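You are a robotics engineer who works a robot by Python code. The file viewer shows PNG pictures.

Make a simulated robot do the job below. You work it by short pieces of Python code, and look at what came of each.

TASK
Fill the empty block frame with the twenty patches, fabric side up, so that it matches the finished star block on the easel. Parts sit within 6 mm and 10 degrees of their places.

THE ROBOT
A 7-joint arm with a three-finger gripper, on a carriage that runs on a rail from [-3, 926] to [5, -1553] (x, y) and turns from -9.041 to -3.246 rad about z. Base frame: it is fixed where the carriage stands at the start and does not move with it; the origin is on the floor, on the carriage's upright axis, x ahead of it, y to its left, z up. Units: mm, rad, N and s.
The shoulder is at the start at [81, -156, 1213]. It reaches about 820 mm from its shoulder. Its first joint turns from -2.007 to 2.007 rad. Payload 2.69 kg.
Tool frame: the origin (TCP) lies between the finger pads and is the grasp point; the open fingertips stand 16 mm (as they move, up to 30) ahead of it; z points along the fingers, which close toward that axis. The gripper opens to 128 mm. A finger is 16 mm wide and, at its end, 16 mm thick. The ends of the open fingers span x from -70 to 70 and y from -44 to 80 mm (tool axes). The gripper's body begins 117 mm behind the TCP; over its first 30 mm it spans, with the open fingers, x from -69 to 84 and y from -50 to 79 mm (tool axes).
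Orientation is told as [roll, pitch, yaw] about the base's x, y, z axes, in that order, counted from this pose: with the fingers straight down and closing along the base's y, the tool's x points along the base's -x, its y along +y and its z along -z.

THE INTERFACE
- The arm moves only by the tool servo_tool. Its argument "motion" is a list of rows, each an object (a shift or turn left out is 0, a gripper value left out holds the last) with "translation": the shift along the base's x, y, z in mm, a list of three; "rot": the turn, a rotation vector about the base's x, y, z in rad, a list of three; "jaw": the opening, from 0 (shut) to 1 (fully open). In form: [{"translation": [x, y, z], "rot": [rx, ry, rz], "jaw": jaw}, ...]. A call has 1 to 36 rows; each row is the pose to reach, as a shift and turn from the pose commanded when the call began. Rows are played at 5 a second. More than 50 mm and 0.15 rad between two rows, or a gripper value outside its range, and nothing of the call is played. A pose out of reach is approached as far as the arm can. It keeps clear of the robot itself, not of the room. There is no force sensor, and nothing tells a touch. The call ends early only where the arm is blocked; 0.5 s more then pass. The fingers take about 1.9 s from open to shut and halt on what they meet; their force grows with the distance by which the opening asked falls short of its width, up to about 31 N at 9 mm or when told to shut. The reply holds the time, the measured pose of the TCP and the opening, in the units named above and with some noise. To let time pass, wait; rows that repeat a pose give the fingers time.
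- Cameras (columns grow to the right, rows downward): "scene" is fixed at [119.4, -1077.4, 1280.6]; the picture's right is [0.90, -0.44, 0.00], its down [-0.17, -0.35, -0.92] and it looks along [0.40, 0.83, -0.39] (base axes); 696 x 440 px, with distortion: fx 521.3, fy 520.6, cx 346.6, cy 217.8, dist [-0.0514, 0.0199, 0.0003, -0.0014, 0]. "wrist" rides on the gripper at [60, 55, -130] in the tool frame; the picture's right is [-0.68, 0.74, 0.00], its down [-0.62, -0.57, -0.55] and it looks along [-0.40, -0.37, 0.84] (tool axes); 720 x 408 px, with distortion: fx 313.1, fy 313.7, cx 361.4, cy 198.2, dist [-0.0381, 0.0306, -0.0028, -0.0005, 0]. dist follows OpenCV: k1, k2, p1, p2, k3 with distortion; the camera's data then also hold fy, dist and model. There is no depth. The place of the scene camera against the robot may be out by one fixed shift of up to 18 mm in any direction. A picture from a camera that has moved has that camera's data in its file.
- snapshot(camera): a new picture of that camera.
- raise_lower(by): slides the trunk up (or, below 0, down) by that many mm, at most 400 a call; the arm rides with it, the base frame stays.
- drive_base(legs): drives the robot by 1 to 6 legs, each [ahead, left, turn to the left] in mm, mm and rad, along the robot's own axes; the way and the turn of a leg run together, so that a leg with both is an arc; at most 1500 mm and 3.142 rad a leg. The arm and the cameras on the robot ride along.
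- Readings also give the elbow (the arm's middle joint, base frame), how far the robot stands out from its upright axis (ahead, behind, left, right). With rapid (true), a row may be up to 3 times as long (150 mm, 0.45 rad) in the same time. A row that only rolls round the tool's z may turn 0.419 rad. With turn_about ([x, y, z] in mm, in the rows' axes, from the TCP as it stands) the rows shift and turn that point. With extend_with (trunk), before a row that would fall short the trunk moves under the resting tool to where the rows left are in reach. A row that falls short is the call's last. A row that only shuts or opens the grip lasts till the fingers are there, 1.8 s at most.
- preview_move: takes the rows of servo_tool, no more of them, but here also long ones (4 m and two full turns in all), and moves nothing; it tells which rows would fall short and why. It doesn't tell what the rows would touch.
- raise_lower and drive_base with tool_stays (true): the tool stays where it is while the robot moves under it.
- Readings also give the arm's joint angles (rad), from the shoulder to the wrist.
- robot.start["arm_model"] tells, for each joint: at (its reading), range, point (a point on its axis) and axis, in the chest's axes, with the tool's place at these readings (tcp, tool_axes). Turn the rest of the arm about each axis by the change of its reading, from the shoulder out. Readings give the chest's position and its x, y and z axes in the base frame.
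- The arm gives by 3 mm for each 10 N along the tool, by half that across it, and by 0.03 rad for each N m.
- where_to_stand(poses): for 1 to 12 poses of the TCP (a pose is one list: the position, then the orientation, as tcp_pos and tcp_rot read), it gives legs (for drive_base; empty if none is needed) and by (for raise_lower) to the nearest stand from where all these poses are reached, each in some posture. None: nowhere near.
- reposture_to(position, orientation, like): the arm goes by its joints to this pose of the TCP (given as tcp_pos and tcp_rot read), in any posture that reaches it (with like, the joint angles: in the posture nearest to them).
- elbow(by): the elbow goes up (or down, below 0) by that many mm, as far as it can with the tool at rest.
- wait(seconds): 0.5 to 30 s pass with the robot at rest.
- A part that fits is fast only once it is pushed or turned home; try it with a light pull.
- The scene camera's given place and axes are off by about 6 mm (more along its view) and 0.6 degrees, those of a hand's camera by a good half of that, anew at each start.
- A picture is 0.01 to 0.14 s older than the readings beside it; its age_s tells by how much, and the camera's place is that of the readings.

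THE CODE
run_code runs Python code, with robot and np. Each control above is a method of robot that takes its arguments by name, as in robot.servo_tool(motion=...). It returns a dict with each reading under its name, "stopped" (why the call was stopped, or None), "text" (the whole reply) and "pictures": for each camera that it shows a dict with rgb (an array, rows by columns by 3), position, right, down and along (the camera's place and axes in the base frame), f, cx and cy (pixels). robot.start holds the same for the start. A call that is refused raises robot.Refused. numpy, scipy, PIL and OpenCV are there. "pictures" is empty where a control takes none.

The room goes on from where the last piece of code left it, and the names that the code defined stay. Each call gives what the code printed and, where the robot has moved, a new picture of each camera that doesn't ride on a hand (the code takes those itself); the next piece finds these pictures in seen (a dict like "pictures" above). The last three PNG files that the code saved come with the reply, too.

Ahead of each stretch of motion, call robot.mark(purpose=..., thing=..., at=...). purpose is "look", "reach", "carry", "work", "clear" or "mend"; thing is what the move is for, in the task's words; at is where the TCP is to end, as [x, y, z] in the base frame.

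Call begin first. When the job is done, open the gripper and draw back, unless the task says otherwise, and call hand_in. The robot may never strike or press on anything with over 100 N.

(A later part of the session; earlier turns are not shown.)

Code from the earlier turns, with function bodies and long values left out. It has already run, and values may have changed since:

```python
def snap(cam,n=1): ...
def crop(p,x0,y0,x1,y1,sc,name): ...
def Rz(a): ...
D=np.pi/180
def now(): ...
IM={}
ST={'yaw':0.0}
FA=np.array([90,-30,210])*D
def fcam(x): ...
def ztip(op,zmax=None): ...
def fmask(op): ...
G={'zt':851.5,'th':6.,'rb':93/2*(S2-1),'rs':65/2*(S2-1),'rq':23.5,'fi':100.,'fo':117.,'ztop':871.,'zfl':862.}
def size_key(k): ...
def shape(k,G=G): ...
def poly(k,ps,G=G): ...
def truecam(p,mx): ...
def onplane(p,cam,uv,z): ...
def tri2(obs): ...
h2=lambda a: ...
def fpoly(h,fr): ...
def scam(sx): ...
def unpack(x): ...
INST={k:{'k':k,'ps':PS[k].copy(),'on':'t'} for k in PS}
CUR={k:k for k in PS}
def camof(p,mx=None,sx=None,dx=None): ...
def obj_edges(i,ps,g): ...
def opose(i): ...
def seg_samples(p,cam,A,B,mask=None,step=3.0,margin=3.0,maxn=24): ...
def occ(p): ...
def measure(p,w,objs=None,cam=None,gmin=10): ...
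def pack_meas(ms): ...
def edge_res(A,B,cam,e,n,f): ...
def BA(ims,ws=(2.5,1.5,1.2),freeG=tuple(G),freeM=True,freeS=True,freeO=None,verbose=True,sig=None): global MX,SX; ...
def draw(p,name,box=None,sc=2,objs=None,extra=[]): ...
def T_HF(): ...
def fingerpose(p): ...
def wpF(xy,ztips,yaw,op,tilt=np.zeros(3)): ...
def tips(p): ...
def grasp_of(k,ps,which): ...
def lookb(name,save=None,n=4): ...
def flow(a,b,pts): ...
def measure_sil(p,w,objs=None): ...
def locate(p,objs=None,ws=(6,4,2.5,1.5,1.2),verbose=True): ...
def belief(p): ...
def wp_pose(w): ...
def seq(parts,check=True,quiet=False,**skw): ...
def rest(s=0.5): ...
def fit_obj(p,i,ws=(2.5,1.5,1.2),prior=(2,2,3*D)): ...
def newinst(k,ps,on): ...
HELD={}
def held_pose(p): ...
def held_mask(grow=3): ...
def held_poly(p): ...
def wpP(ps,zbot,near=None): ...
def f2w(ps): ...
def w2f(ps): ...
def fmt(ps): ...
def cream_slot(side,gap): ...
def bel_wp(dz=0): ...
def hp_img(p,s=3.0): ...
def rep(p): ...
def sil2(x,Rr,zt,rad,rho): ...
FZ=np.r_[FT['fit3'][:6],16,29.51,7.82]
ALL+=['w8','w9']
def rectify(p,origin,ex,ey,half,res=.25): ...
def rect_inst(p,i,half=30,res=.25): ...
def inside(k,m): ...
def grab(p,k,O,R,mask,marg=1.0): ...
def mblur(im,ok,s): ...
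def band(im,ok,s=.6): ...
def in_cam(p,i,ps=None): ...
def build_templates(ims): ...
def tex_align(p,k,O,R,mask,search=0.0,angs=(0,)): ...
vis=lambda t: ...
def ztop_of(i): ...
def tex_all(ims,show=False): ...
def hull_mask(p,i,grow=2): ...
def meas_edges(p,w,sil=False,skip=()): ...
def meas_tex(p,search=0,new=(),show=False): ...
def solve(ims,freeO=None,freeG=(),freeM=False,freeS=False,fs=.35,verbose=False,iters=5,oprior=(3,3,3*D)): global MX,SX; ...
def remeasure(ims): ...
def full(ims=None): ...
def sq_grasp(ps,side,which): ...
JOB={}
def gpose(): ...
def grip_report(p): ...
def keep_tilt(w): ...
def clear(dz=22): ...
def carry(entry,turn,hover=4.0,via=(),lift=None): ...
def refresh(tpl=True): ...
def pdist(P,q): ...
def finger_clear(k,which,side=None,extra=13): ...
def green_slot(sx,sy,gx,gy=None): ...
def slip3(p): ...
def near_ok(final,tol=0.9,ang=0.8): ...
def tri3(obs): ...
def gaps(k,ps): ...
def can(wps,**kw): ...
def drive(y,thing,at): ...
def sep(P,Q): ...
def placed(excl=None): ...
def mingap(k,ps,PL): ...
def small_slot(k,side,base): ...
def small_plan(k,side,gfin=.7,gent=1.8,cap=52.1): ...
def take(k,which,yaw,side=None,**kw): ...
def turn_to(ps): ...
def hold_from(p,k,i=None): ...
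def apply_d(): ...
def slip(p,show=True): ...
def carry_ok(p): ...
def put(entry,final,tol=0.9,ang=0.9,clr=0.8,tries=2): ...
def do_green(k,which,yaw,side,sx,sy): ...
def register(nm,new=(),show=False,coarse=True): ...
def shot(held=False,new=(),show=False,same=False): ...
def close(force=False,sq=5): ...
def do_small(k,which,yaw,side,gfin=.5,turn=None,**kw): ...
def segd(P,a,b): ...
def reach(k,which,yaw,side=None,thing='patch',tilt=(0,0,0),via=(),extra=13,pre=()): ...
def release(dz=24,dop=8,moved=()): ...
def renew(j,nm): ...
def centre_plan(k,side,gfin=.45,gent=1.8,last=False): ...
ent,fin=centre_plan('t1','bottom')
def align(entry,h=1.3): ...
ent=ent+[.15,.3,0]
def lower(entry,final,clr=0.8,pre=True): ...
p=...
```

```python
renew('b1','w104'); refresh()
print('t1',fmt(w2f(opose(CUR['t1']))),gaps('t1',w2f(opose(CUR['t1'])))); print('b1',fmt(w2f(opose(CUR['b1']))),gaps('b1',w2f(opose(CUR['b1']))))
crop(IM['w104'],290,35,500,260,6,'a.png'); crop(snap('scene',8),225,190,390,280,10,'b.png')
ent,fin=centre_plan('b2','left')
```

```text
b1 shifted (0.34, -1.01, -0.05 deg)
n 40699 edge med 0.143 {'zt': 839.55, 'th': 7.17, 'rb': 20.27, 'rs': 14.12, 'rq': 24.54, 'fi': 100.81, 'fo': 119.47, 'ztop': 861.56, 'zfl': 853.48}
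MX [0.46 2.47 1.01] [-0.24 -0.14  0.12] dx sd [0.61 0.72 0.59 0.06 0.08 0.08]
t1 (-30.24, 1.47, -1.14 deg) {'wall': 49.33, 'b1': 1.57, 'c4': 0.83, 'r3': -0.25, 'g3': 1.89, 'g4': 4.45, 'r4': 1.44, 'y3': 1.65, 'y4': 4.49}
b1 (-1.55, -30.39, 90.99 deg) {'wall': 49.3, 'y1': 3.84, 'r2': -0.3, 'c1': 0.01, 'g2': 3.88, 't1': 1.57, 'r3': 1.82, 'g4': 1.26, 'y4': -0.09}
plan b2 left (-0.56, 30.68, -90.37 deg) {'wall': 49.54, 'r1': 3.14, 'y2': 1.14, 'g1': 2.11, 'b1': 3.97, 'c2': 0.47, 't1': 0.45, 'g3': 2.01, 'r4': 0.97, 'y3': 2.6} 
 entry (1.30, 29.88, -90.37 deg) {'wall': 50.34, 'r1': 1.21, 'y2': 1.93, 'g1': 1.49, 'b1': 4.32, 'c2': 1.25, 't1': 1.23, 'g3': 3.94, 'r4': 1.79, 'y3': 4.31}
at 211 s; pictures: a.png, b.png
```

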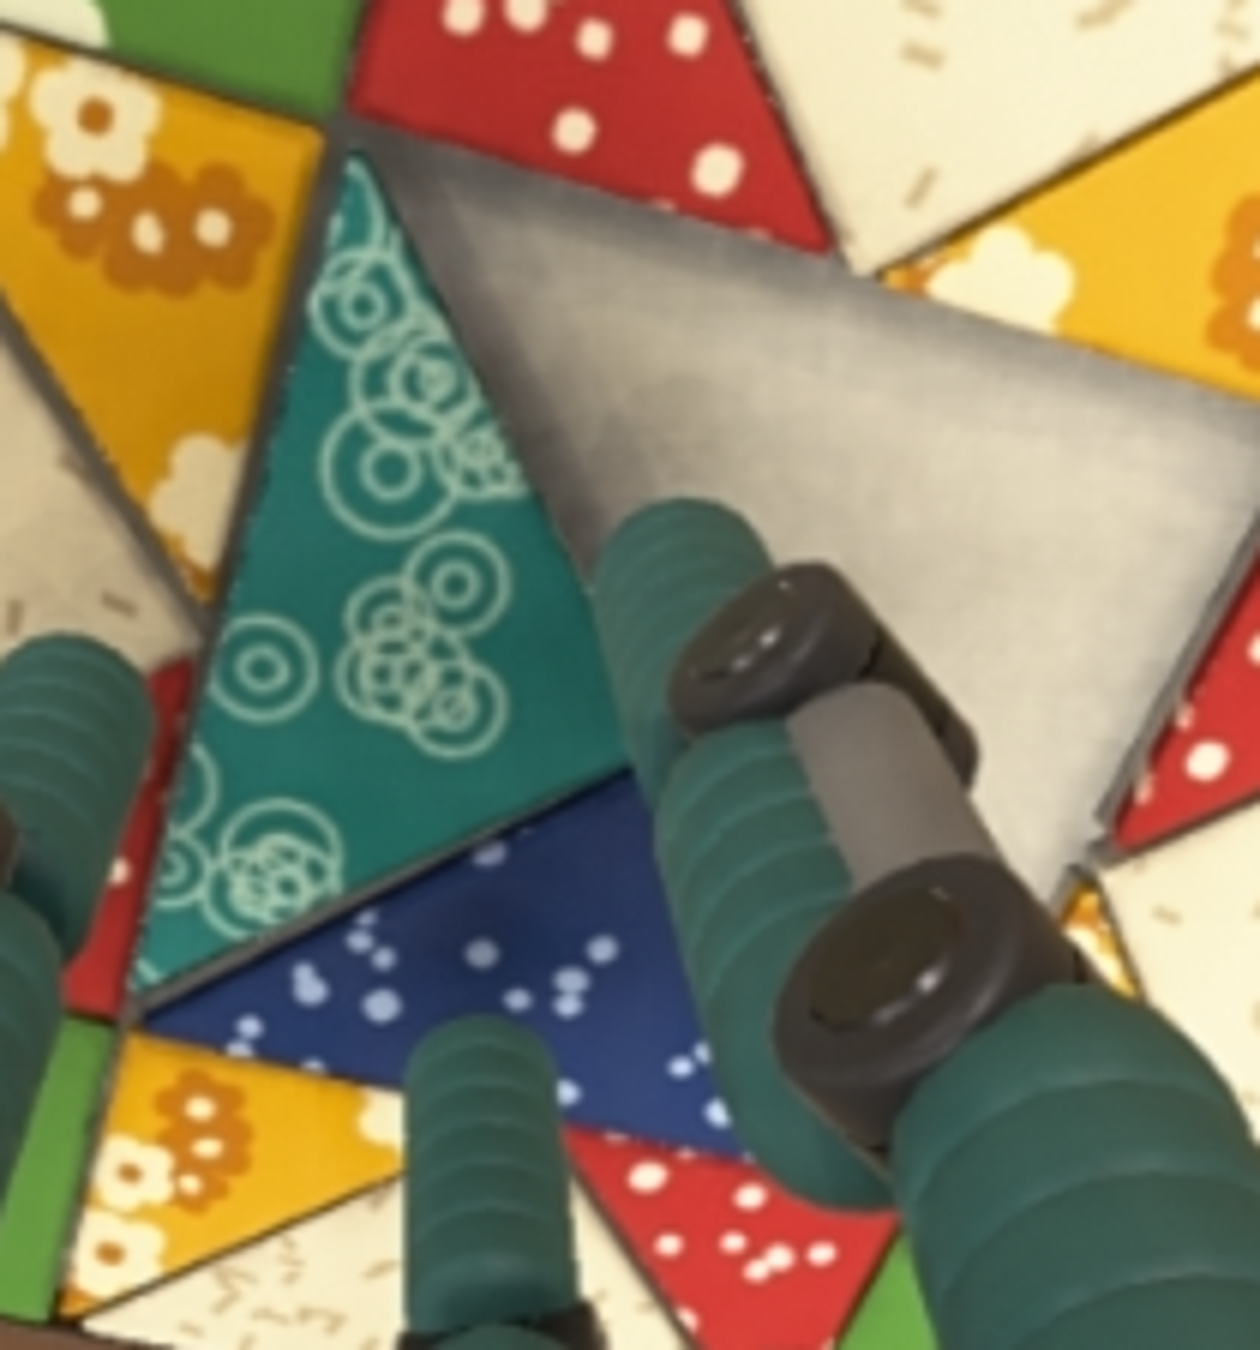

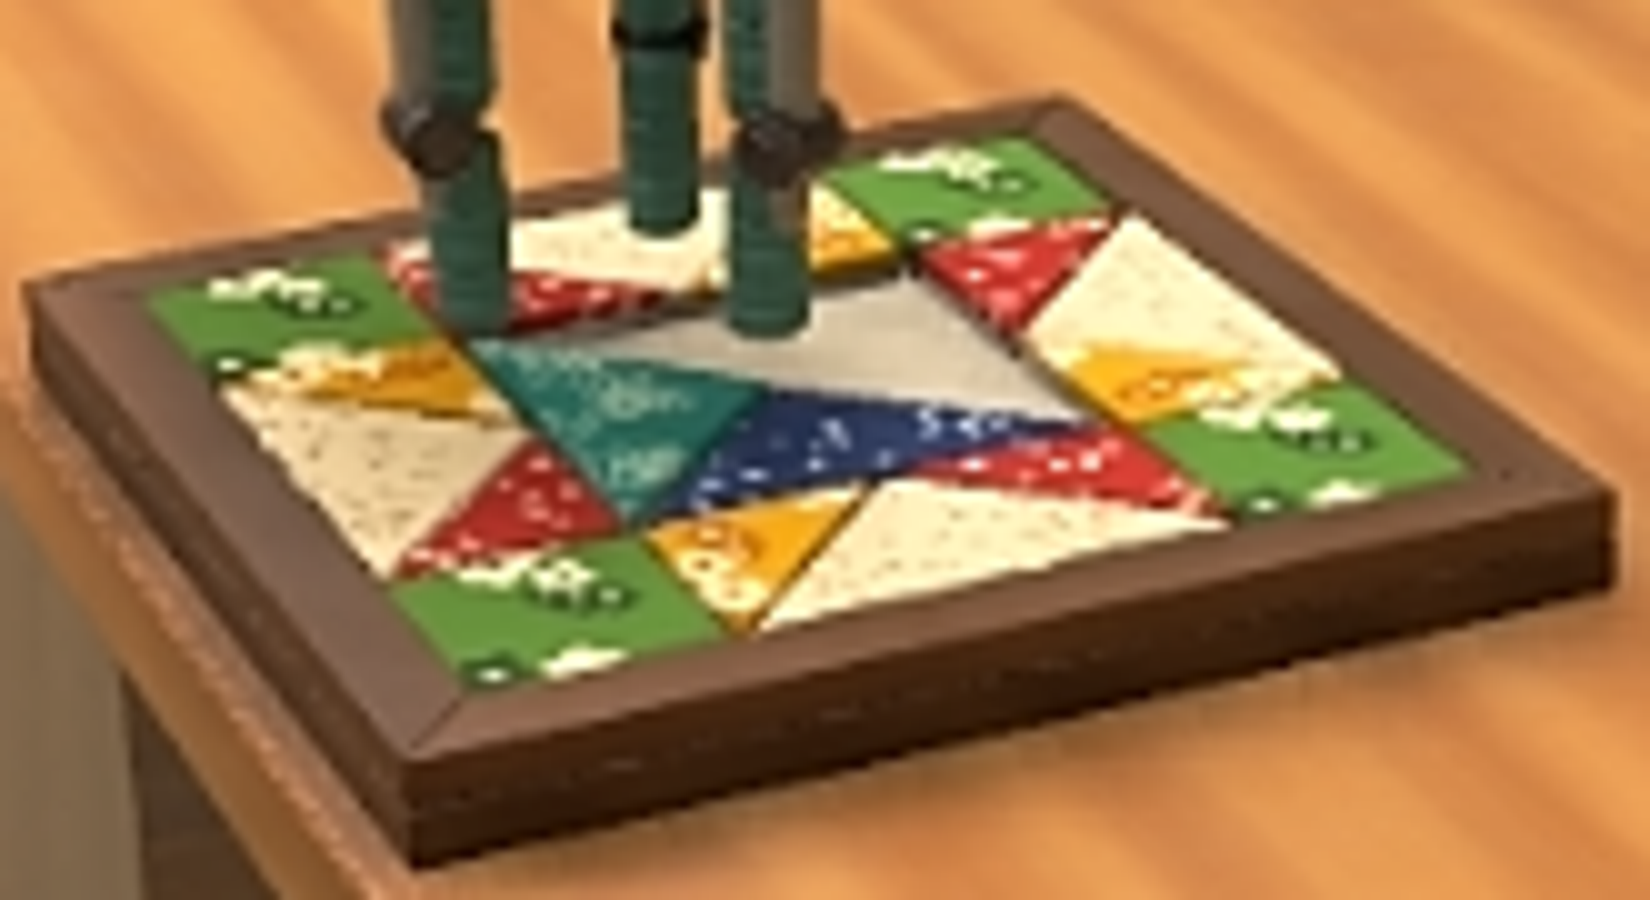

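```python
take('b2',0,7.7); draw(IM[ALL[-1]],'b.png'); p=carry(ent,turn_to(ent)); carry_ok(p); refresh(); ent,fin=centre_plan('b2','left')
ent=ent+[.3,-.1,0]; p=align(ent); draw(p,'a.png',extra=[held_poly(p)])
```

```text
t 214.0 n 16 tcp [558.9, -661.6, 874.5] d [ 1.07 -0.91  2.15] rot [-0.06  0.52  7.73] open 54.8 q [ 0.76 -0.31  1.04  1.49 -0.19  0.72 -0.76] 
reg w105 edges 94 rms 0.50 tex {'b2': 0.04} 1 dx [ 0.01 -0.   -0.52] [ 0.07  0.01 -0.  ]
   reach error [ 0.3  -1.78  1.83] [-0.07  0.42  0.05]
tips off by [ 0.53 -0.92] yaw -0.07 over table 5.09 tilt [-0.42 -0.07]
t 215.5 n 4 tcp [558.4, -658.1, 871.8] d [ 0.79  3.45 -0.5 ] rot [0.   0.63 7.62] open 41.6 q [ 0.76 -0.31  1.05  1.49 -0.19  0.7  -0.75] 
reg w106 edges 85 rms 0.49 tex {'b2_1': 0.01} 1 dx [ 0.   -0.   -0.15] [0.05 0.01 0.  ]
   reach error [ 0.65  2.19 -1.58] [-0.02 -0.07 -0.07]
patch moved (0.76, 2.17, -0.20 deg) width 41.6 expected 41.7
patch bottom is 1.62 under the fingertips
t 219.1 n 17 tcp [450.9, -181.4, 896.6] d [ 0.71  1.36 -0.13] rot [-0.06  0.34  1.09] open 41.6 q [ 0.11 -0.83  0.76  2.16 -0.05  0.27  0.62] 
reg w107 edges 180 rms 0.32 tex {'c4_3': 0.17} 17 dx [-0.12  0.43  0.56] [-0.01  0.01  0.02]
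   reach error [-0.54  0.18 -1.48] [-0.17 -0.21  0.47]
in-hand shift (-0.05, -0.01, -0.04 deg) corr 1.00 | template says (0.01, -0.00, -0.01 deg)
held in frame (0.82, 30.04, -89.95 deg) bottom over rim 2.51 tips over rim 4.13 tilt [-0.21  0.16]
n 41210 edge med 0.143 {'zt': 839.56, 'th': 7.17, 'rb': 20.27, 'rs': 14.12, 'rq': 24.54, 'fi': 100.81, 'fo': 119.48, 'ztop': 861.57, 'zfl': 853.49}
MX [0.46 2.48 0.98] [-0.24 -0.14  0.12] dx sd [0.6  0.71 0.59 0.06 0.07 0.08]
patch bottom is 1.61 under the fingertips
plan b2 left (-0.56, 30.68, -90.37 deg) {'wall': 49.55, 'r1': 3.14, 'y2': 1.13, 'g1': 2.11, 'b1': 3.97, 'c2': 0.46, 't1': 0.46, 'g3': 2.0, 'r4': 0.97, 'y3': 2.59} 
 entry (1.30, 29.88, -90.37 deg) {'wall': 50.35, 'r1': 1.21, 'y2': 1.92, 'g1': 1.48, 'b1': 4.32, 'c2': 1.25, 't1': 1.24, 'g3': 3.93, 'r4': 1.79, 'y3': 4.3}
t 219.7 n 3 tcp [449.5, -181.9, 894.4] d [-0.9   0.93  0.39] rot [-0.06  0.34  0.52] open 41.6 q [ 0.11 -0.82  0.76  2.15 -0.05  0.26  0.62] 
reg w108 edges 180 rms 0.31 tex {'c4_3': 0.16} 16 dx [ 0.12 -0.8   0.05] [-0.02 -0.   -0.  ]
   reach error [ 0.41 -0.55  0.26] [ 0.03  0.03 -0.12]
in-hand shift (-0.04, -0.02, -0.06 deg) corr 1.00 | template says (0.00, 0.00, 0.01 deg)
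held in frame (1.97, 29.25, -90.51 deg) bottom over rim 1.56 tips over rim 3.17 tilt [-0.18  0.14]
  wanted (1.60, 29.78, -90.37 deg) gaps here {'wall': 49.72, 'r1': 0.48, 'y2': 2.54, 'g1': 2.22, 'b1': 4.29, 'c2': 1.87, 't1': 1.4, 'g3': 4.75, 'r4': 2.31, 'y3': 5.03}
at 220 s; pictures: scene, b.png, a.png
```

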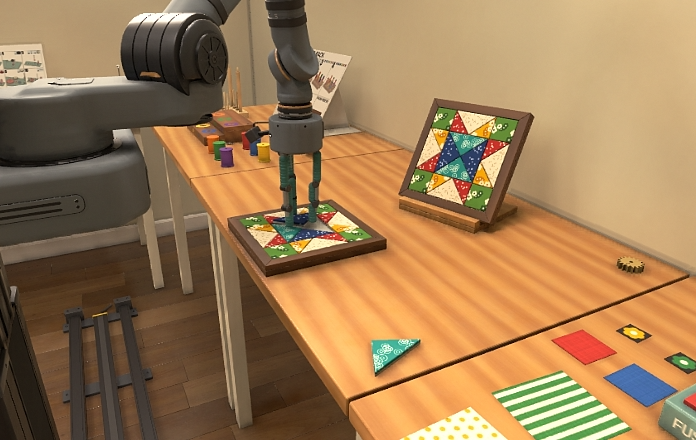

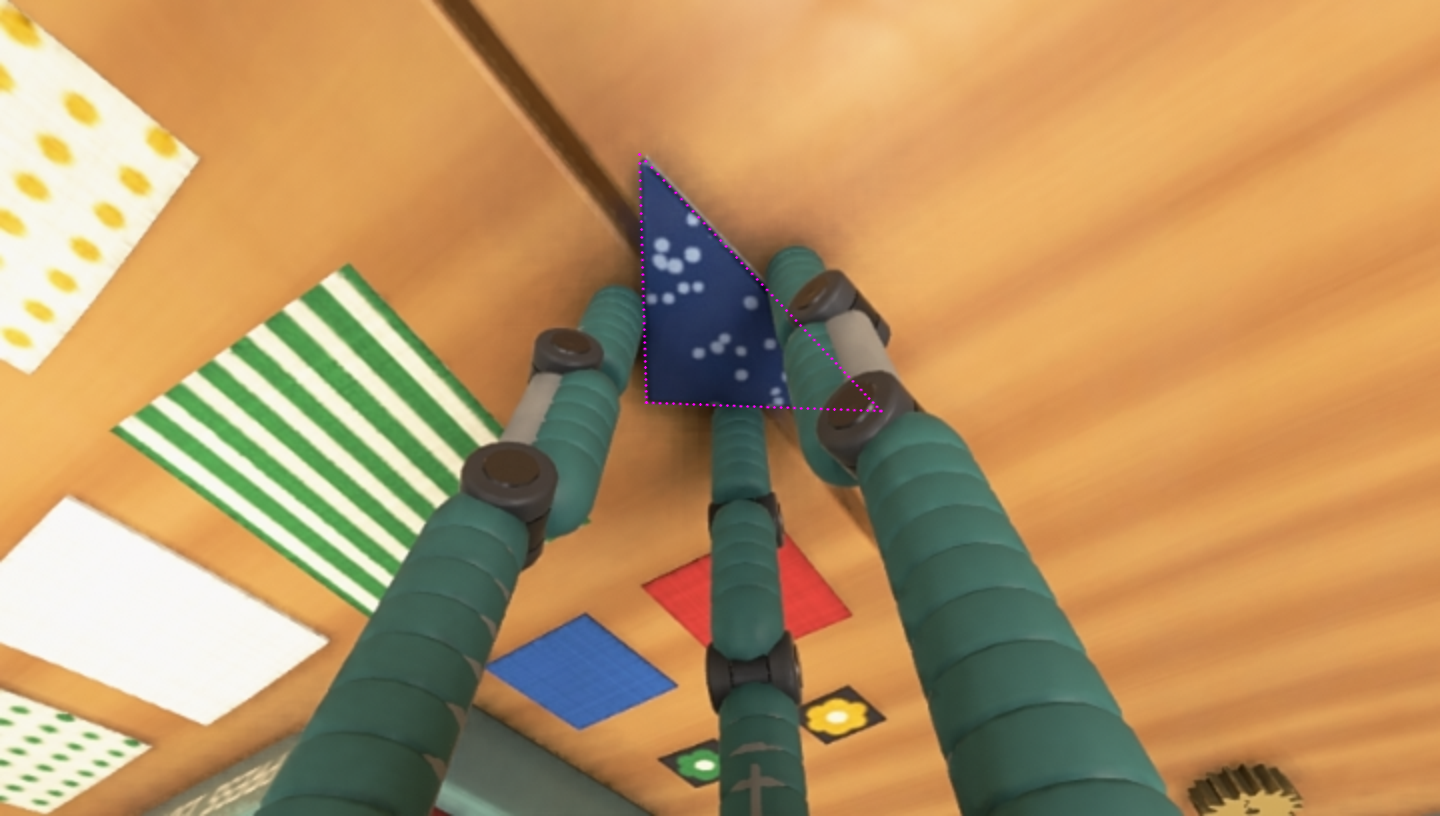

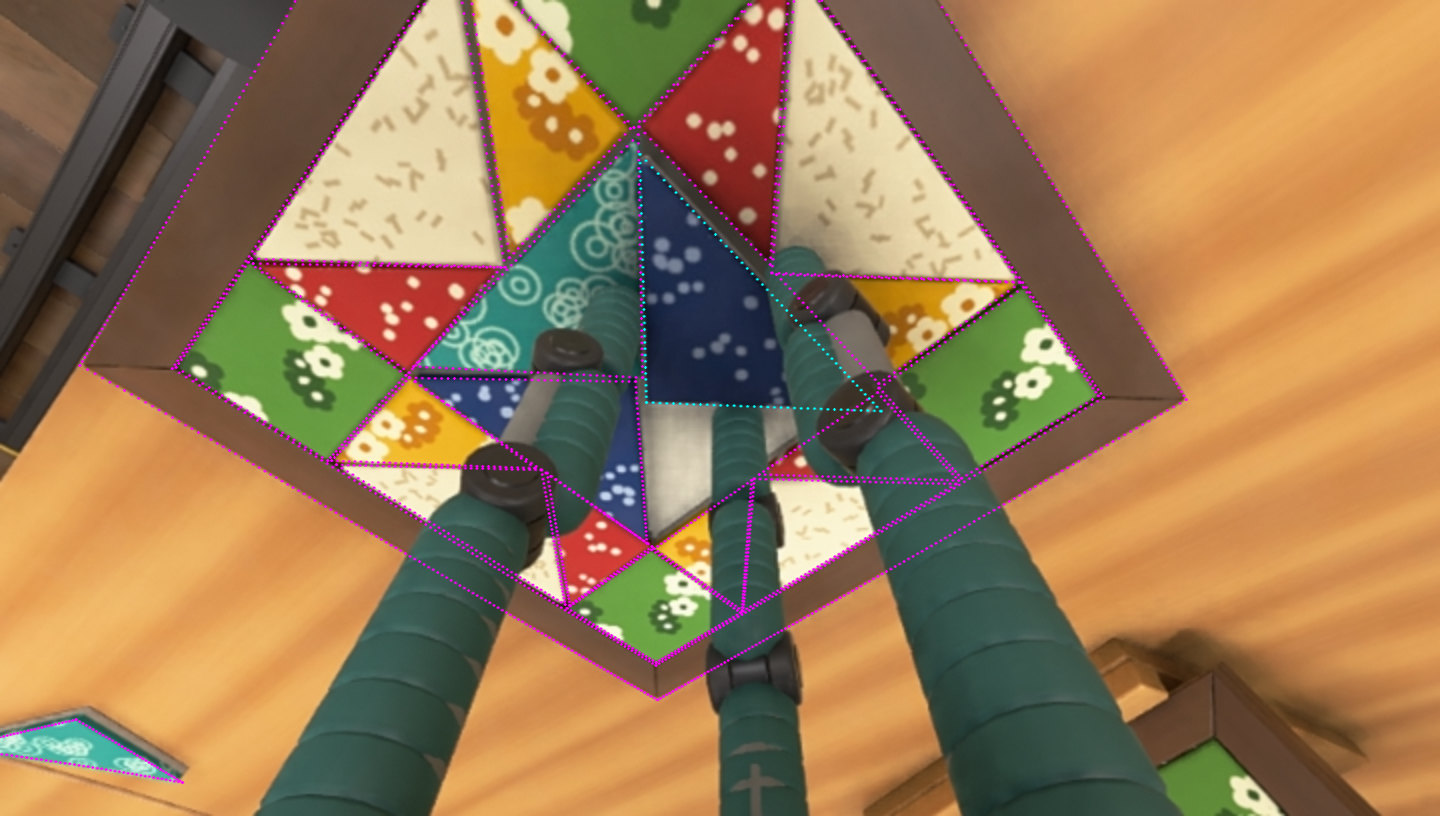

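```python
def contact_check(t,R,k,op):
    """depth correction along the view that makes the three finger gaps equal"""
    tf,Rf=fcam(FZ); out=[]
    for s in (0,1):
        P=tf+Rf@(t*(1+s/157.)); Rp=Rf@R; g=[]
        for a in FA:
            q=Rp.T@(np.array([(op/2+8)*np.cos(a),(op/2+8)*np.sin(a),P[2]])-P); g.append(pdist(shape(k),q[:2])-8)
        out.append(np.array(g))
    d=out[1]-out[0]; A=np.c_[d,np.ones(3)]; x=np.linalg.lstsq(A,-out[0],rcond=None)[0]
    return out[0],x[0],out[0]+A@x
for nm in ALL:
    p=IM[nm]
    if p['f']>400: continue
    for i in p['inst']:
        if i[0] in 'ctbry' and INST[i]['on']=='t' and i[-1].isdigit() and '_' in i and i!='r3_1':
            c,R=camof(p); ps=opose(i); P=np.r_[ps[:2],G['zt']+G['th']]
            g,dz,rs=contact_check(R.T@(P-c),R.T@Rz(ps[2]),i,p['opening']); print(nm,i,'under %.2f'%(tips(p)[0][2]-G['zt']),g,'depth corr %.2f'%dz,rs)
```

```text
w4 c1_1 under 0.96 [ 0.26 -0.38 -0.73] depth corr -0.85 [ 0.22 -0.27  0.05]
w11 c2_1 under 3.49 [ 0.32 -0.08 -0.41] depth corr -0.65 [ 0.14 -0.16  0.03]
w26 c3_1 under 4.39 [-0.18 -0.34 -0.21] depth corr 0.03 [ 0.07 -0.09  0.02]
w32 y2_1 under 3.72 [ 0.73 -0.01 -0.98] depth corr -1.90 [ 0.02 -0.04  0.02]
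w37 r1_1 under 2.33 [-0.08  0.08 -0.12] depth corr -0.11 [-0.08  0.1  -0.02]
w42 y1_1 under 2.72 [ 0.13 -0.18 -0.39] depth corr -0.47 [ 0.09 -0.12  0.02]
w48 r2_1 under 3.76 [-0.06  0.09 -0.31] depth corr -0.46 [-0.09  0.1  -0.01]
w54 c4_1 under 3.47 [-0.4  -0.24 -0.27] depth corr 0.11 [-0.07  0.08 -0.01]
w70 r4_1 under 3.67 [ 0.11 -0.11 -0.08] depth corr -0.12 [ 0.1  -0.11  0.02]
w75 y4_1 under 2.41 [-0.03 -0.37 -0.49] depth corr -0.38 [ 0.12 -0.15  0.03]
w82 r3_2 under 3.54 [-0.08  0.03 -0.05] depth corr -0.02 [-0.05  0.06 -0.01]
w88 y3_1 under 3.43 [-0.01  0.23 -0.24] depth corr -0.47 [-0.13  0.16 -0.03]
w94 b1_1 under 3.05 [ 0.11 -0.07  0.16] depth corr 0.17 [ 0.09 -0.11  0.02]
w100 t1_1 under 3.30 [-0.31 -0.39 -0.48] depth corr -0.20 [ 0.02 -0.03  0.01]
w106 b2_1 under 1.61 [-0.02 -0.03 -0.1 ] depth corr -0.09 [-0.01  0.02 -0.01]
at 220 s; pictures: none, as the robot has not moved
```

```python
fin=np.array([-0.3,30.5,-90.4*D]); print(gaps('b2',fin))
p=lower(np.array([1.4,29.7,-90.45*D]),fin,clr=.55,pre=False); draw(p,'a.png',(270,50,500,290),5,extra=[held_poly(p)])
```

```text
{'wall': 49.7, 'r1': 2.84, 'y2': 1.31, 'g1': 1.94, 'b1': 3.89, 'c2': 0.64, 't1': 0.54, 'g3': 2.27, 'r4': 1.13, 'y3': 2.8}
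t 220.8 n 5 tcp [448.1, -180.3, 892.4] d [-0.4   1.85  0.75] rot [-0.06  0.34  0.52] open 41.6 q [ 0.11 -0.83  0.77  2.16 -0.05  0.25  0.63] 
reg w109 edges 181 rms 0.32 tex {'c4_3': 0.17} 16 dx [ 0.66 -0.24 -0.72] [-0.02  0.04 -0.08]
   reach error [-0.35  0.05  0.63] [ 0.   -0.04 -0.08]
in-hand shift (-0.05, -0.01, -0.05 deg) corr 1.00 | template says (0.00, 0.00, 0.00 deg)
held in frame (-0.65, 30.58, -90.47 deg) bottom over rim -0.43 tips over rim 1.18 tilt [-0.22  0.14]
  wanted (-0.30, 30.50, -90.40 deg) gaps now {'wall': 49.56, 'r1': 3.16, 'y2': 1.23, 'g1': 2.22, 'b1': 3.84, 'c2': 0.56, 't1': 0.41, 'g3': 1.95, 'r4': 0.98, 'y3': 2.53}
at 221 s; pictures: scene, a.png
```

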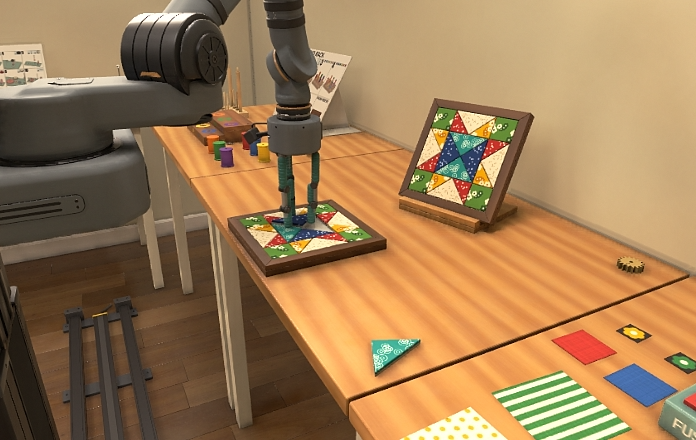

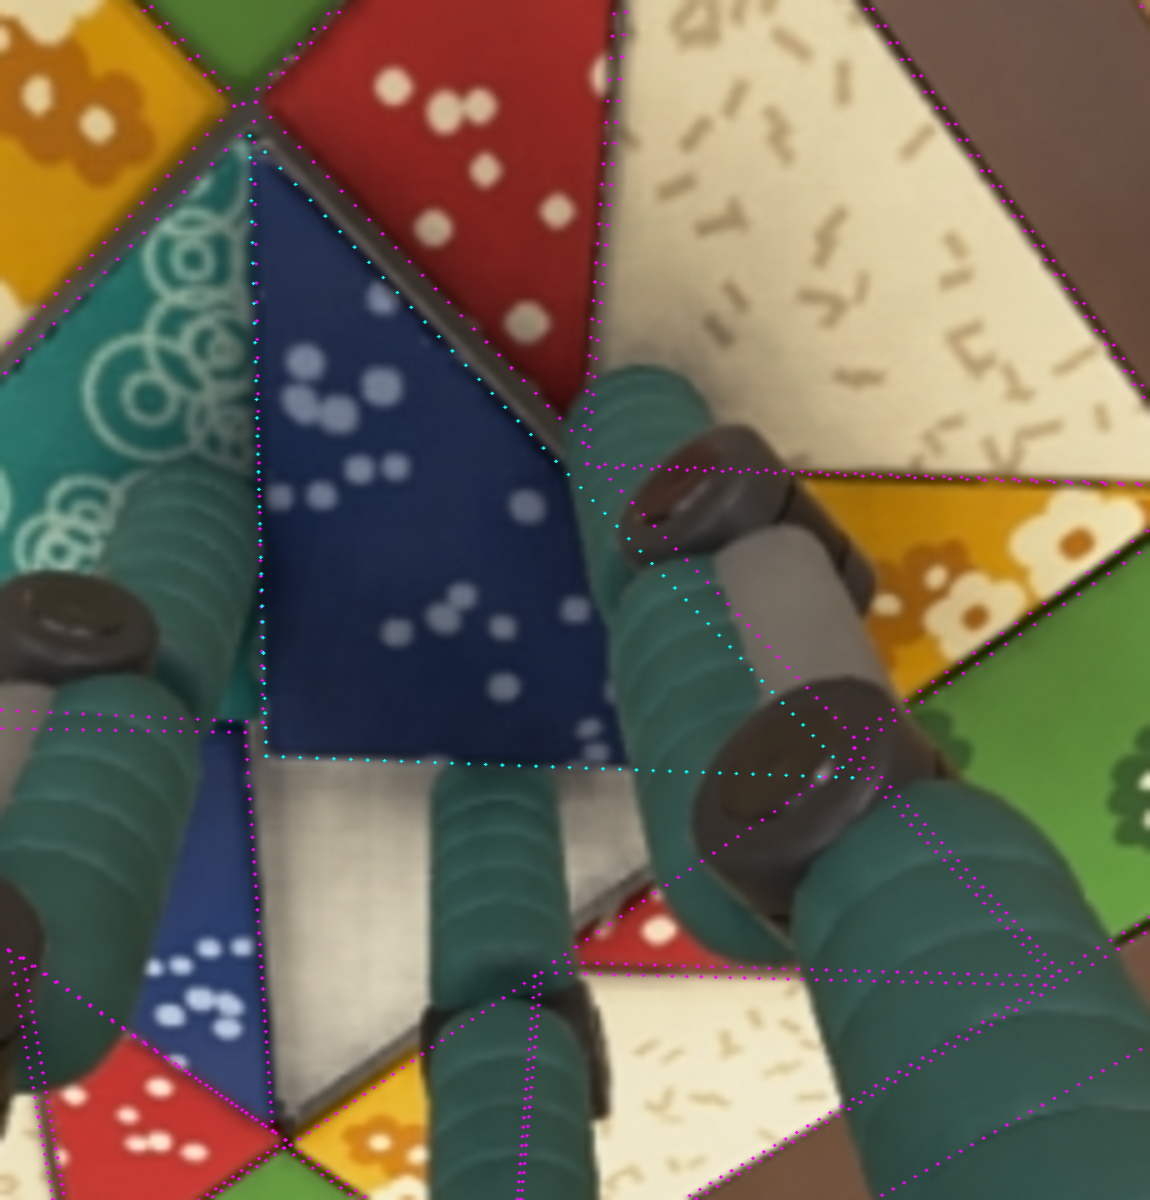

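```python
p=lower(None,np.array([-0.45,30.5,-90.45*D]),clr=.45)
if tips(p)[0][2]-G['ztop']-HELD['under']<-.6 and np.linalg.norm(JOB['at'][:2]-fin[:2])<1.1:
    p=release(moved=['t1','c2']); print(gaps('b2',w2f(opose(CUR['b2']))))
draw(p,'a.png'); crop(snap('scene',8),225,190,390,280,10,'b.png')
```

```text
t 221.5 n 3 tcp [447.2, -181.1, 891.7] d [-1.12  1.06  0.15] rot [0.06 0.34 0.52] open 41.6 q [ 0.11 -0.83  0.77  2.16 -0.04  0.25  0.63] 
reg w110 edges 180 rms 0.33 tex {'c4_3': 0.16} 16 dx [-0.23 -0.01 -0.51] [-0.04 -0.07  0.05]
   reach error [-0.28 -0.03 -0.04] [ 0.03  0.02 -0.01]
in-hand shift (-0.06, -0.01, -0.04 deg) corr 1.00 | template says (0.00, 0.00, 0.00 deg)
held in frame (-0.76, 30.51, -90.45 deg) bottom over rim -1.20 tips over rim 0.41 tilt [-0.2   0.11]
  wanted (-0.45, 30.50, -90.45 deg) gaps now {'wall': 49.65, 'r1': 3.27, 'y2': 1.31, 'g1': 2.36, 'b1': 3.73, 'c2': 0.63, 't1': 0.26, 'g3': 1.83, 'r4': 1.07, 'y3': 2.39}
t 223.2 n 5 tcp [449.7, -182.1, 915.7] d [1.66 0.09 0.19] rot [0.06 0.34 0.52] open 49.7 q [ 0.11 -0.82  0.69  2.17 -0.07  0.33  0.61] 
reg w111 edges 188 rms 0.30 tex {'c2_4': 0.0, 't1_3': 0.0, 'b2_2': 0.0} 15 dx [ 0.32 -0.27 -0.26] [-0.03  0.04  0.04]
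   reach error [ 1.61 -0.87 -1.22] [ 0.01 -0.01 -0.03]
PLACED b2_2 (-0.58, 30.78, -90.40 deg) drift (0.18, 0.27, 0.05 deg)
   t1 moved (0.02, 0.00, 0.00 deg)
   c2 moved (0.01, -0.01, -0.02 deg)
{'wall': 49.42, 'r1': 3.17, 'y2': 1.03, 'g1': 2.1, 'b1': 4.05, 'c2': 0.35, 't1': 0.52, 'g3': 1.99, 'r4': 0.84, 'y3': 2.62}
at 223 s; pictures: scene, a.png, b.png
```

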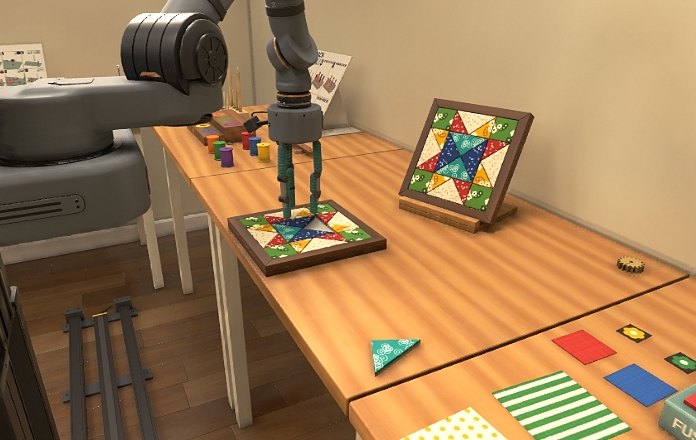

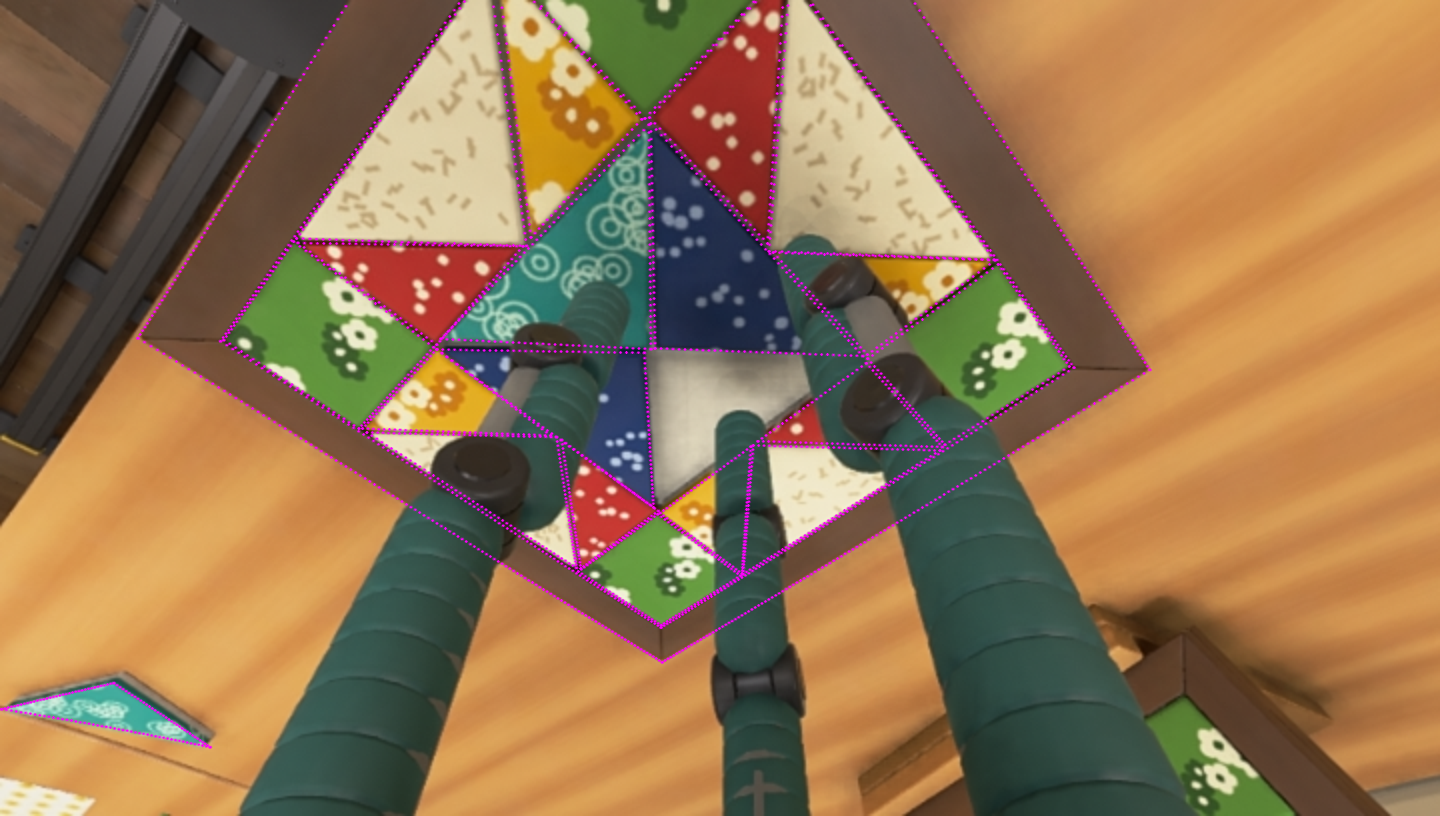

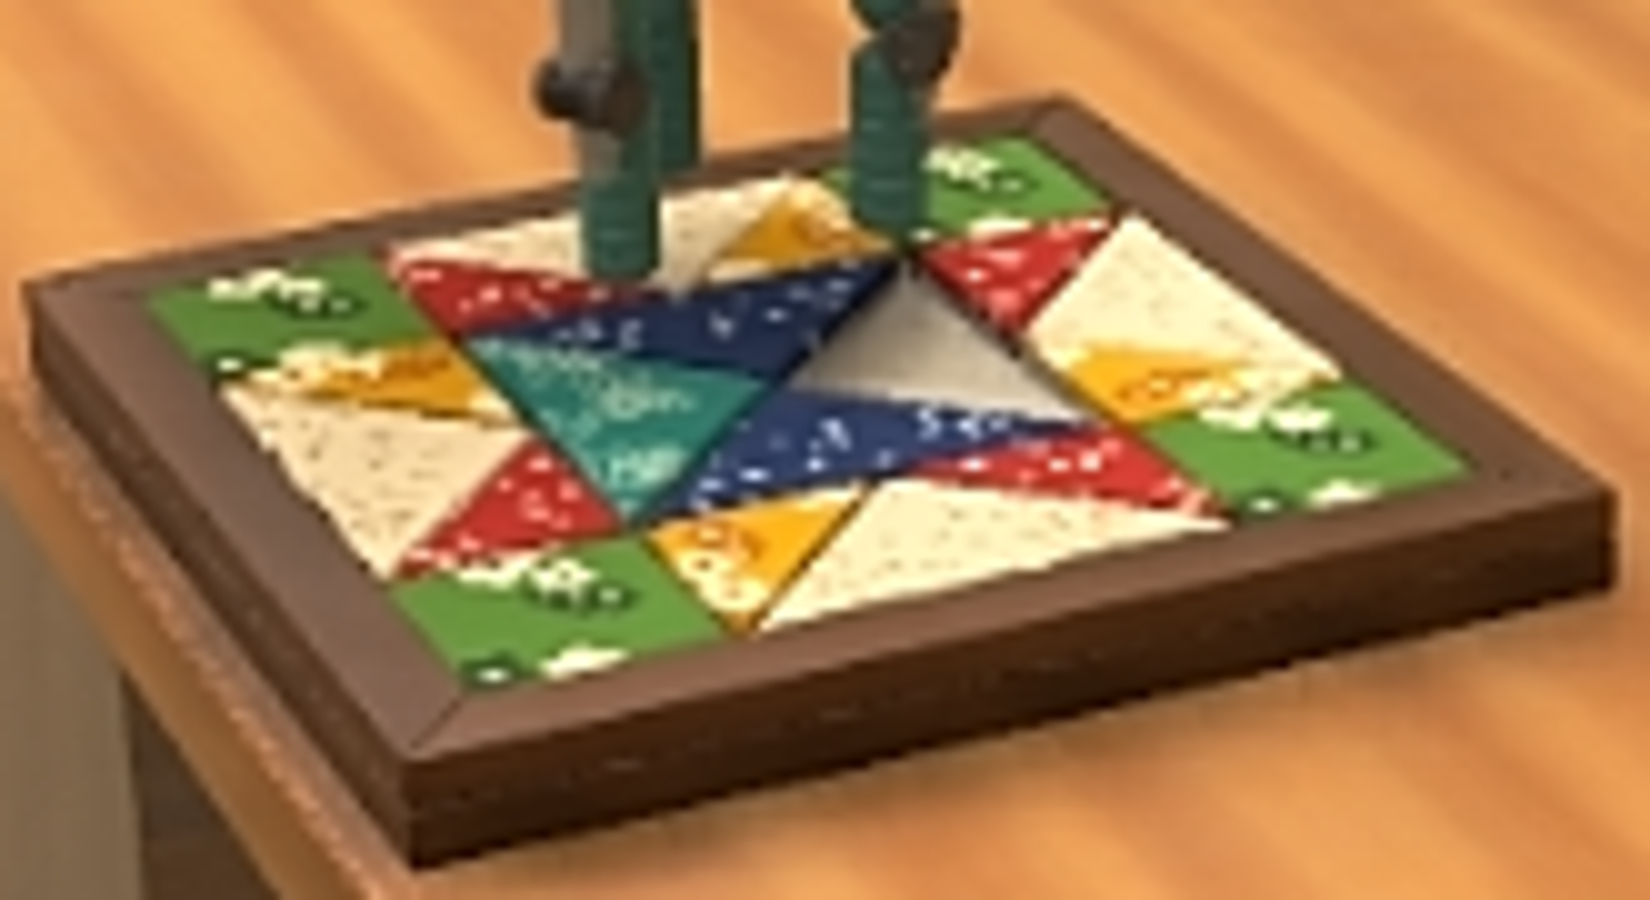

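```python
ent,fin=centre_plan('t2','top',last=True)
take('t2',2,-40.2); p=carry(ent,turn_to(ent)); carry_ok(p); refresh(); ent,fin=centre_plan('t2','top',last=True)
print(contact_check(HELD['t'],HELD['R'],'t2',ST['r']['opening'])); at=rep(p); print(gaps('t2',at)); draw(p,'a.png',extra=[held_poly(p)])
```

```text
plan t2 top (29.26, 0.85, 179.63 deg) {'wall': 50.97, 'y1': 1.85, 'r1': 1.69, 'y2': 2.59, 'r2': 1.61, 'g1': 1.78, 'b1': 2.19, 'g2': 3.68, 'c3': 1.98, 't1': 2.14, 'b2': 1.7} 
 entry (29.26, 0.85, 179.63 deg) {'wall': 50.97, 'y1': 1.85, 'r1': 1.69, 'y2': 2.59, 'r2': 1.61, 'g1': 1.78, 'b1': 2.19, 'g2': 3.68, 'c3': 1.98, 't1': 2.14, 'b2': 1.7}
t 226.3 n 15 tcp [406.7, -601.2, 871.9] d [-2.94  2.58 -0.44] rot [  0.     0.17 -40.28] open 54.8 q [ 1.04 -0.68  0.82  2.25 -0.    0.09  0.3 ] 
reg w112 edges 80 rms 0.24 tex {'t2': 0.04} 1 dx [ 0.   -0.   -0.23] [ 0.01 -0.01  0.  ]
   reach error [-2.88 -0.54 -0.42] [ 0.    0.02 -0.02]
tips off by [-3.09  1.54] yaw -0.06 over table 2.83 tilt [-0.02  0.  ]
t 227.8 n 4 tcp [410.4, -604.4, 873.5] d [0.55 1.46 1.21] rot [  0.     0.17 -40.28] open 41.5 q [ 1.04 -0.68  0.81  2.24 -0.01  0.11  0.3 ] 
reg w113 edges 56 rms 0.25 tex {'t2_1': 0.04} 1 dx [-0.   -0.   -0.06] [-0.01 -0.01  0.  ]
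   reach error [-0.22  2.37  0.85] [-0.14  0.03 -0.1 ]
patch moved (-0.36, 1.47, -0.19 deg) width 41.5 expected 41.7
patch bottom is 4.05 under the fingertips
t 230.9 n 15 tcp [478.4, -211.0, 900.2] d [ 0.75 -0.9   1.05] rot [ 0.11  0.34 30.37] open 41.5 q [ 0.33 -0.98  0.79  2.01 -0.1   0.41  0.01] 
reg w114 edges 72 rms 0.12 tex {} 12 dx [-0.63 -0.07 -0.14] [ 0.02 -0.06  0.06]
   reach error [ 2.36 -1.1   0.69] [ 0.06  0.1  -0.09]
in-hand shift (-0.07, -0.02, -0.09 deg) corr 0.99 | template says (-0.02, 0.02, 0.08 deg)
held in frame (31.63, -0.23, 179.45 deg) bottom over rim 4.69 tips over rim 8.75 tilt [ 0.1  -0.06]
n 42762 edge med 0.144 {'zt': 839.55, 'th': 7.17, 'rb': 20.28, 'rs': 14.12, 'rq': 24.54, 'fi': 100.83, 'fo': 119.5, 'ztop': 861.55, 'zfl': 853.49}
MX [0.48 2.47 1.  ] [-0.24 -0.14  0.12] dx sd [0.59 0.72 0.58 0.05 0.07 0.08]
patch bottom is 4.06 under the fingertips
plan t2 top (29.26, 0.85, 179.63 deg) {'wall': 50.98, 'y1': 1.85, 'r1': 1.69, 'y2': 2.57, 'r2': 1.63, 'g1': 1.75, 'b1': 2.19, 'g2': 3.69, 'c3': 1.98, 't1': 2.14, 'b2': 1.66} 
 entry (29.26, 0.85, 179.63 deg) {'wall': 50.98, 'y1': 1.85, 'r1': 1.69, 'y2': 2.57, 'r2': 1.63, 'g1': 1.75, 'b1': 2.19, 'g2': 3.69, 'c3': 1.98, 't1': 2.14, 'b2': 1.66}
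(array([ 0.77,  0.19, -0.92]), np.float64(-1.6337059865603991), array([ 0.13, -0.16,  0.03]))
held in frame (31.63, -0.25, 179.45 deg) bottom over rim 4.72 tips over rim 8.78 tilt [ 0.11 -0.07]
{'wall': 48.46, 'y1': -0.52, 'r1': -0.8, 'y2': 4.86, 'r2': 1.13, 'g1': 2.77, 'b1': 2.96, 'g2': 1.84, 'c3': -0.4, 't1': 4.59, 'b2': 4.11}
at 231 s; pictures: scene, a.png
```

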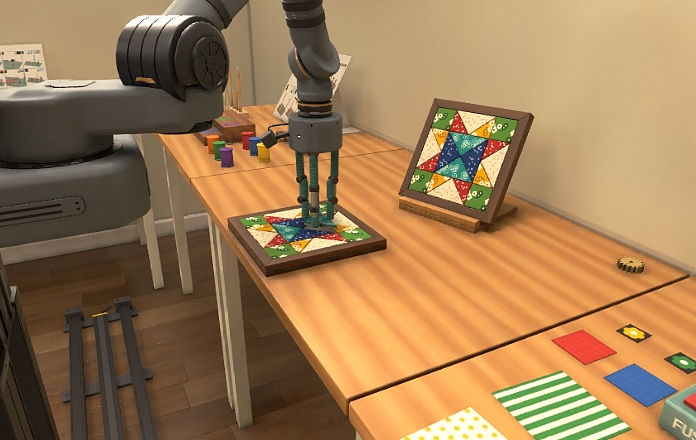

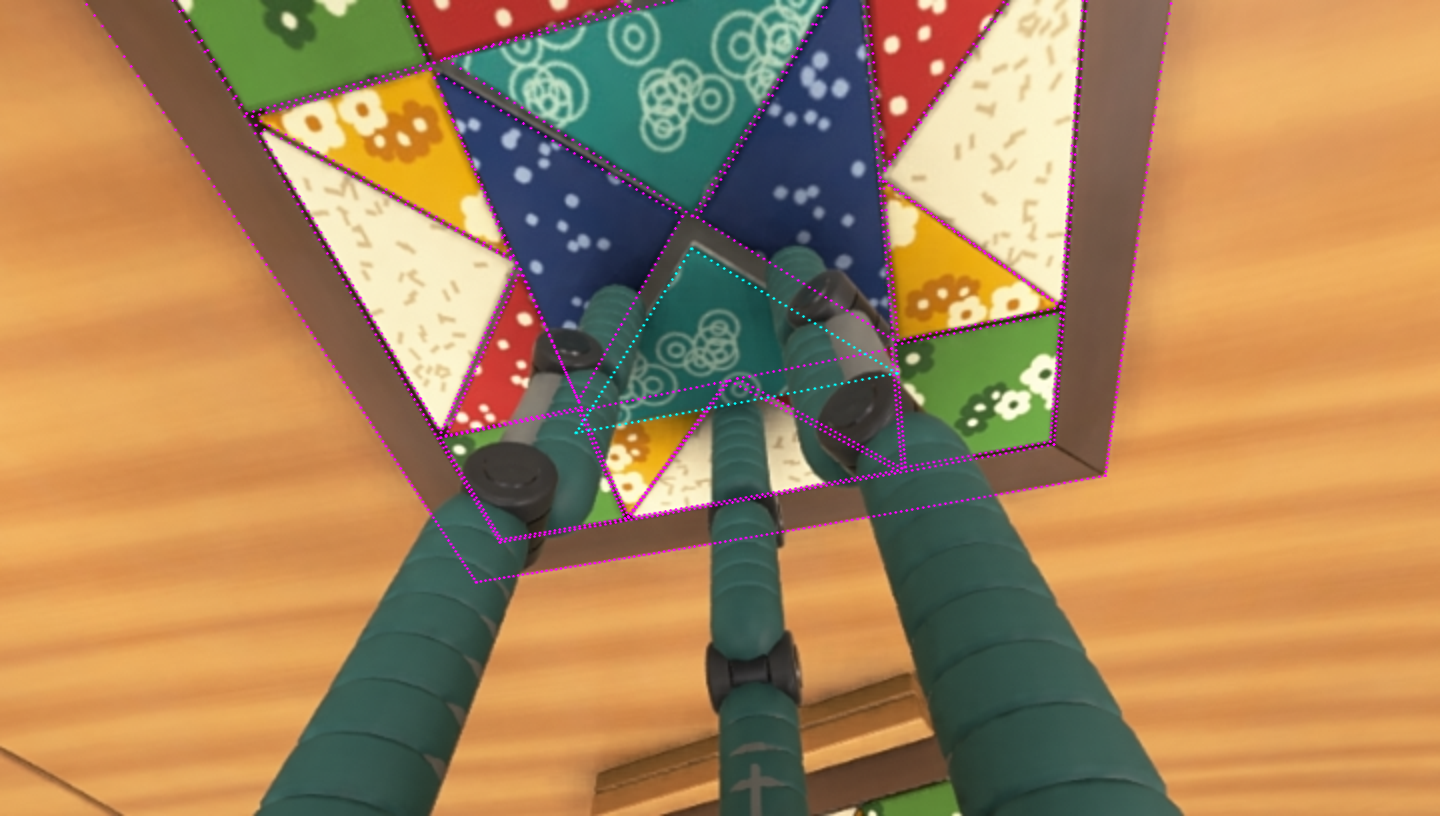

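```python
HELD['t0']=HELD['t0']*(1-1.3/157); HELD['under']-=1.3; apply_d()
print(contact_check(HELD['t'],HELD['R'],'t2',ST['r']['opening']))
p=align(fin,1.6)
```

```text
(array([ 0.18, -0.17, -0.25]), np.float64(-0.3374813963168836), array([ 0.13, -0.16,  0.03]))
t 231.6 n 3 tcp [478.0, -209.1, 894.8] d [-0.31  1.2  -0.68] rot [ 0.11  0.29 30.88] open 41.5 q [ 0.33 -0.99  0.8   2.01 -0.09  0.39  0.01] 
reg w115 edges 72 rms 0.12 tex {} 13 dx [0.54 0.62 0.4 ] [ 0.07 -0.16  0.03]
   reach error [-0.67 -0.01  0.35] [-0.    0.02  0.31]
in-hand shift (-0.06, -0.02, -0.07 deg) corr 0.99 | template says (0.00, -0.03, 0.01 deg)
held in frame (28.59, 0.84, 179.95 deg) bottom over rim 1.95 tips over rim 4.73 tilt [ 0.13 -0.06]
  wanted (29.26, 0.85, 179.63 deg) gaps here {'wall': 51.05, 'y1': 2.51, 'r1': 2.37, 'y2': 2.36, 'r2': 1.74, 'g1': 2.21, 'b1': 1.99, 'g2': 4.01, 'c3': 2.64, 't1': 1.46, 'b2': 0.91}
at 232 s; pictures: scene
```

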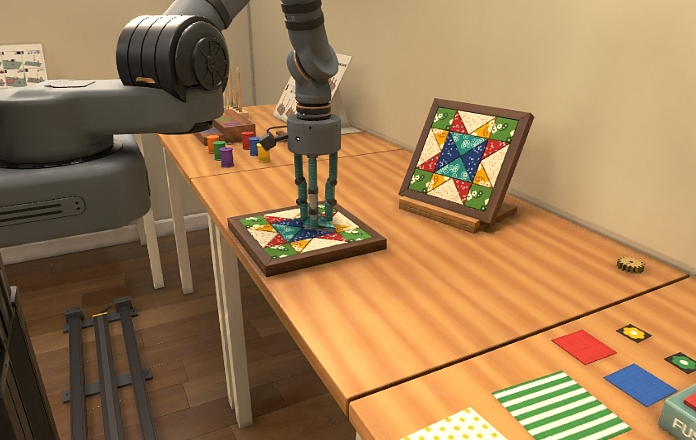

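```python
tg=np.array([29.15,0.6,179.85*D])
p=lower(tg,tg,clr=.8,pre=False)
if tips(p)[0][2]-G['ztop']-HELD['under']<-1.0 and min(gaps('t2',JOB['at']).values())>.2:
    p=release(dz=40); print(gaps('t2',w2f(opose(CUR['t2']))))
draw(p,'a.png'); crop(snap('scene',8),225,190,390,280,10,'b.png')
```

```text
t 232.5 n 4 tcp [476.5, -210.0, 892.4] d [-1.72  0.55  0.48] rot [ 0.11  0.17 30.88] open 41.5 q [ 0.33 -0.98  0.81  2.01 -0.09  0.38  0.01] 
reg w116 edges 72 rms 0.10 tex {} 12 dx [ 0.33 -0.66  1.11] [ 0.06 -0.09 -0.03]
   reach error [ 0.71  0.02 -0.27] [ 0.05 -0.09  0.12]
in-hand shift (-0.06, -0.02, -0.07 deg) corr 0.99 | template says (0.01, -0.03, 0.01 deg)
held in frame (29.91, 0.62, 179.97 deg) bottom over rim -2.23 tips over rim 0.55 tilt [ 0.03 -0.12]
  wanted (29.15, 0.60, 179.85 deg) gaps now {'wall': 50.62, 'y1': 1.19, 'r1': 1.05, 'y2': 2.79, 'r2': 1.51, 'g1': 1.75, 'b1': 2.78, 'g2': 3.14, 'c3': 1.32, 't1': 2.79, 'b2': 1.99}
t 234.1 n 5 tcp [478.9, -210.9, 930.8] d [-0.03 -0.37 -0.85] rot [ 0.11  0.11 30.42] open 49.4 q [ 0.32 -0.97  0.69  2.02 -0.12  0.5  -0.02] 
reg w117 edges 70 rms 0.14 tex {'t2_2': 0.0} 13 dx [-0.35 -0.17  0.22] [ 0.04 -0.09 -0.05]
   reach error [ 0.88 -1.29 -1.11] [ 0.04  0.   -0.47]
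PLACED t2_2 (30.05, 0.80, -179.83 deg) drift (0.14, 0.18, -359.80 deg)
{'wall': 50.36, 'y1': 1.03, 'r1': 0.91, 'y2': 2.55, 'r2': 1.76, 'g1': 1.52, 'b1': 3.17, 'g2': 3.27, 'c3': 1.17, 't1': 2.93, 'b2': 1.8}
at 234 s; pictures: scene, a.png, b.png
```

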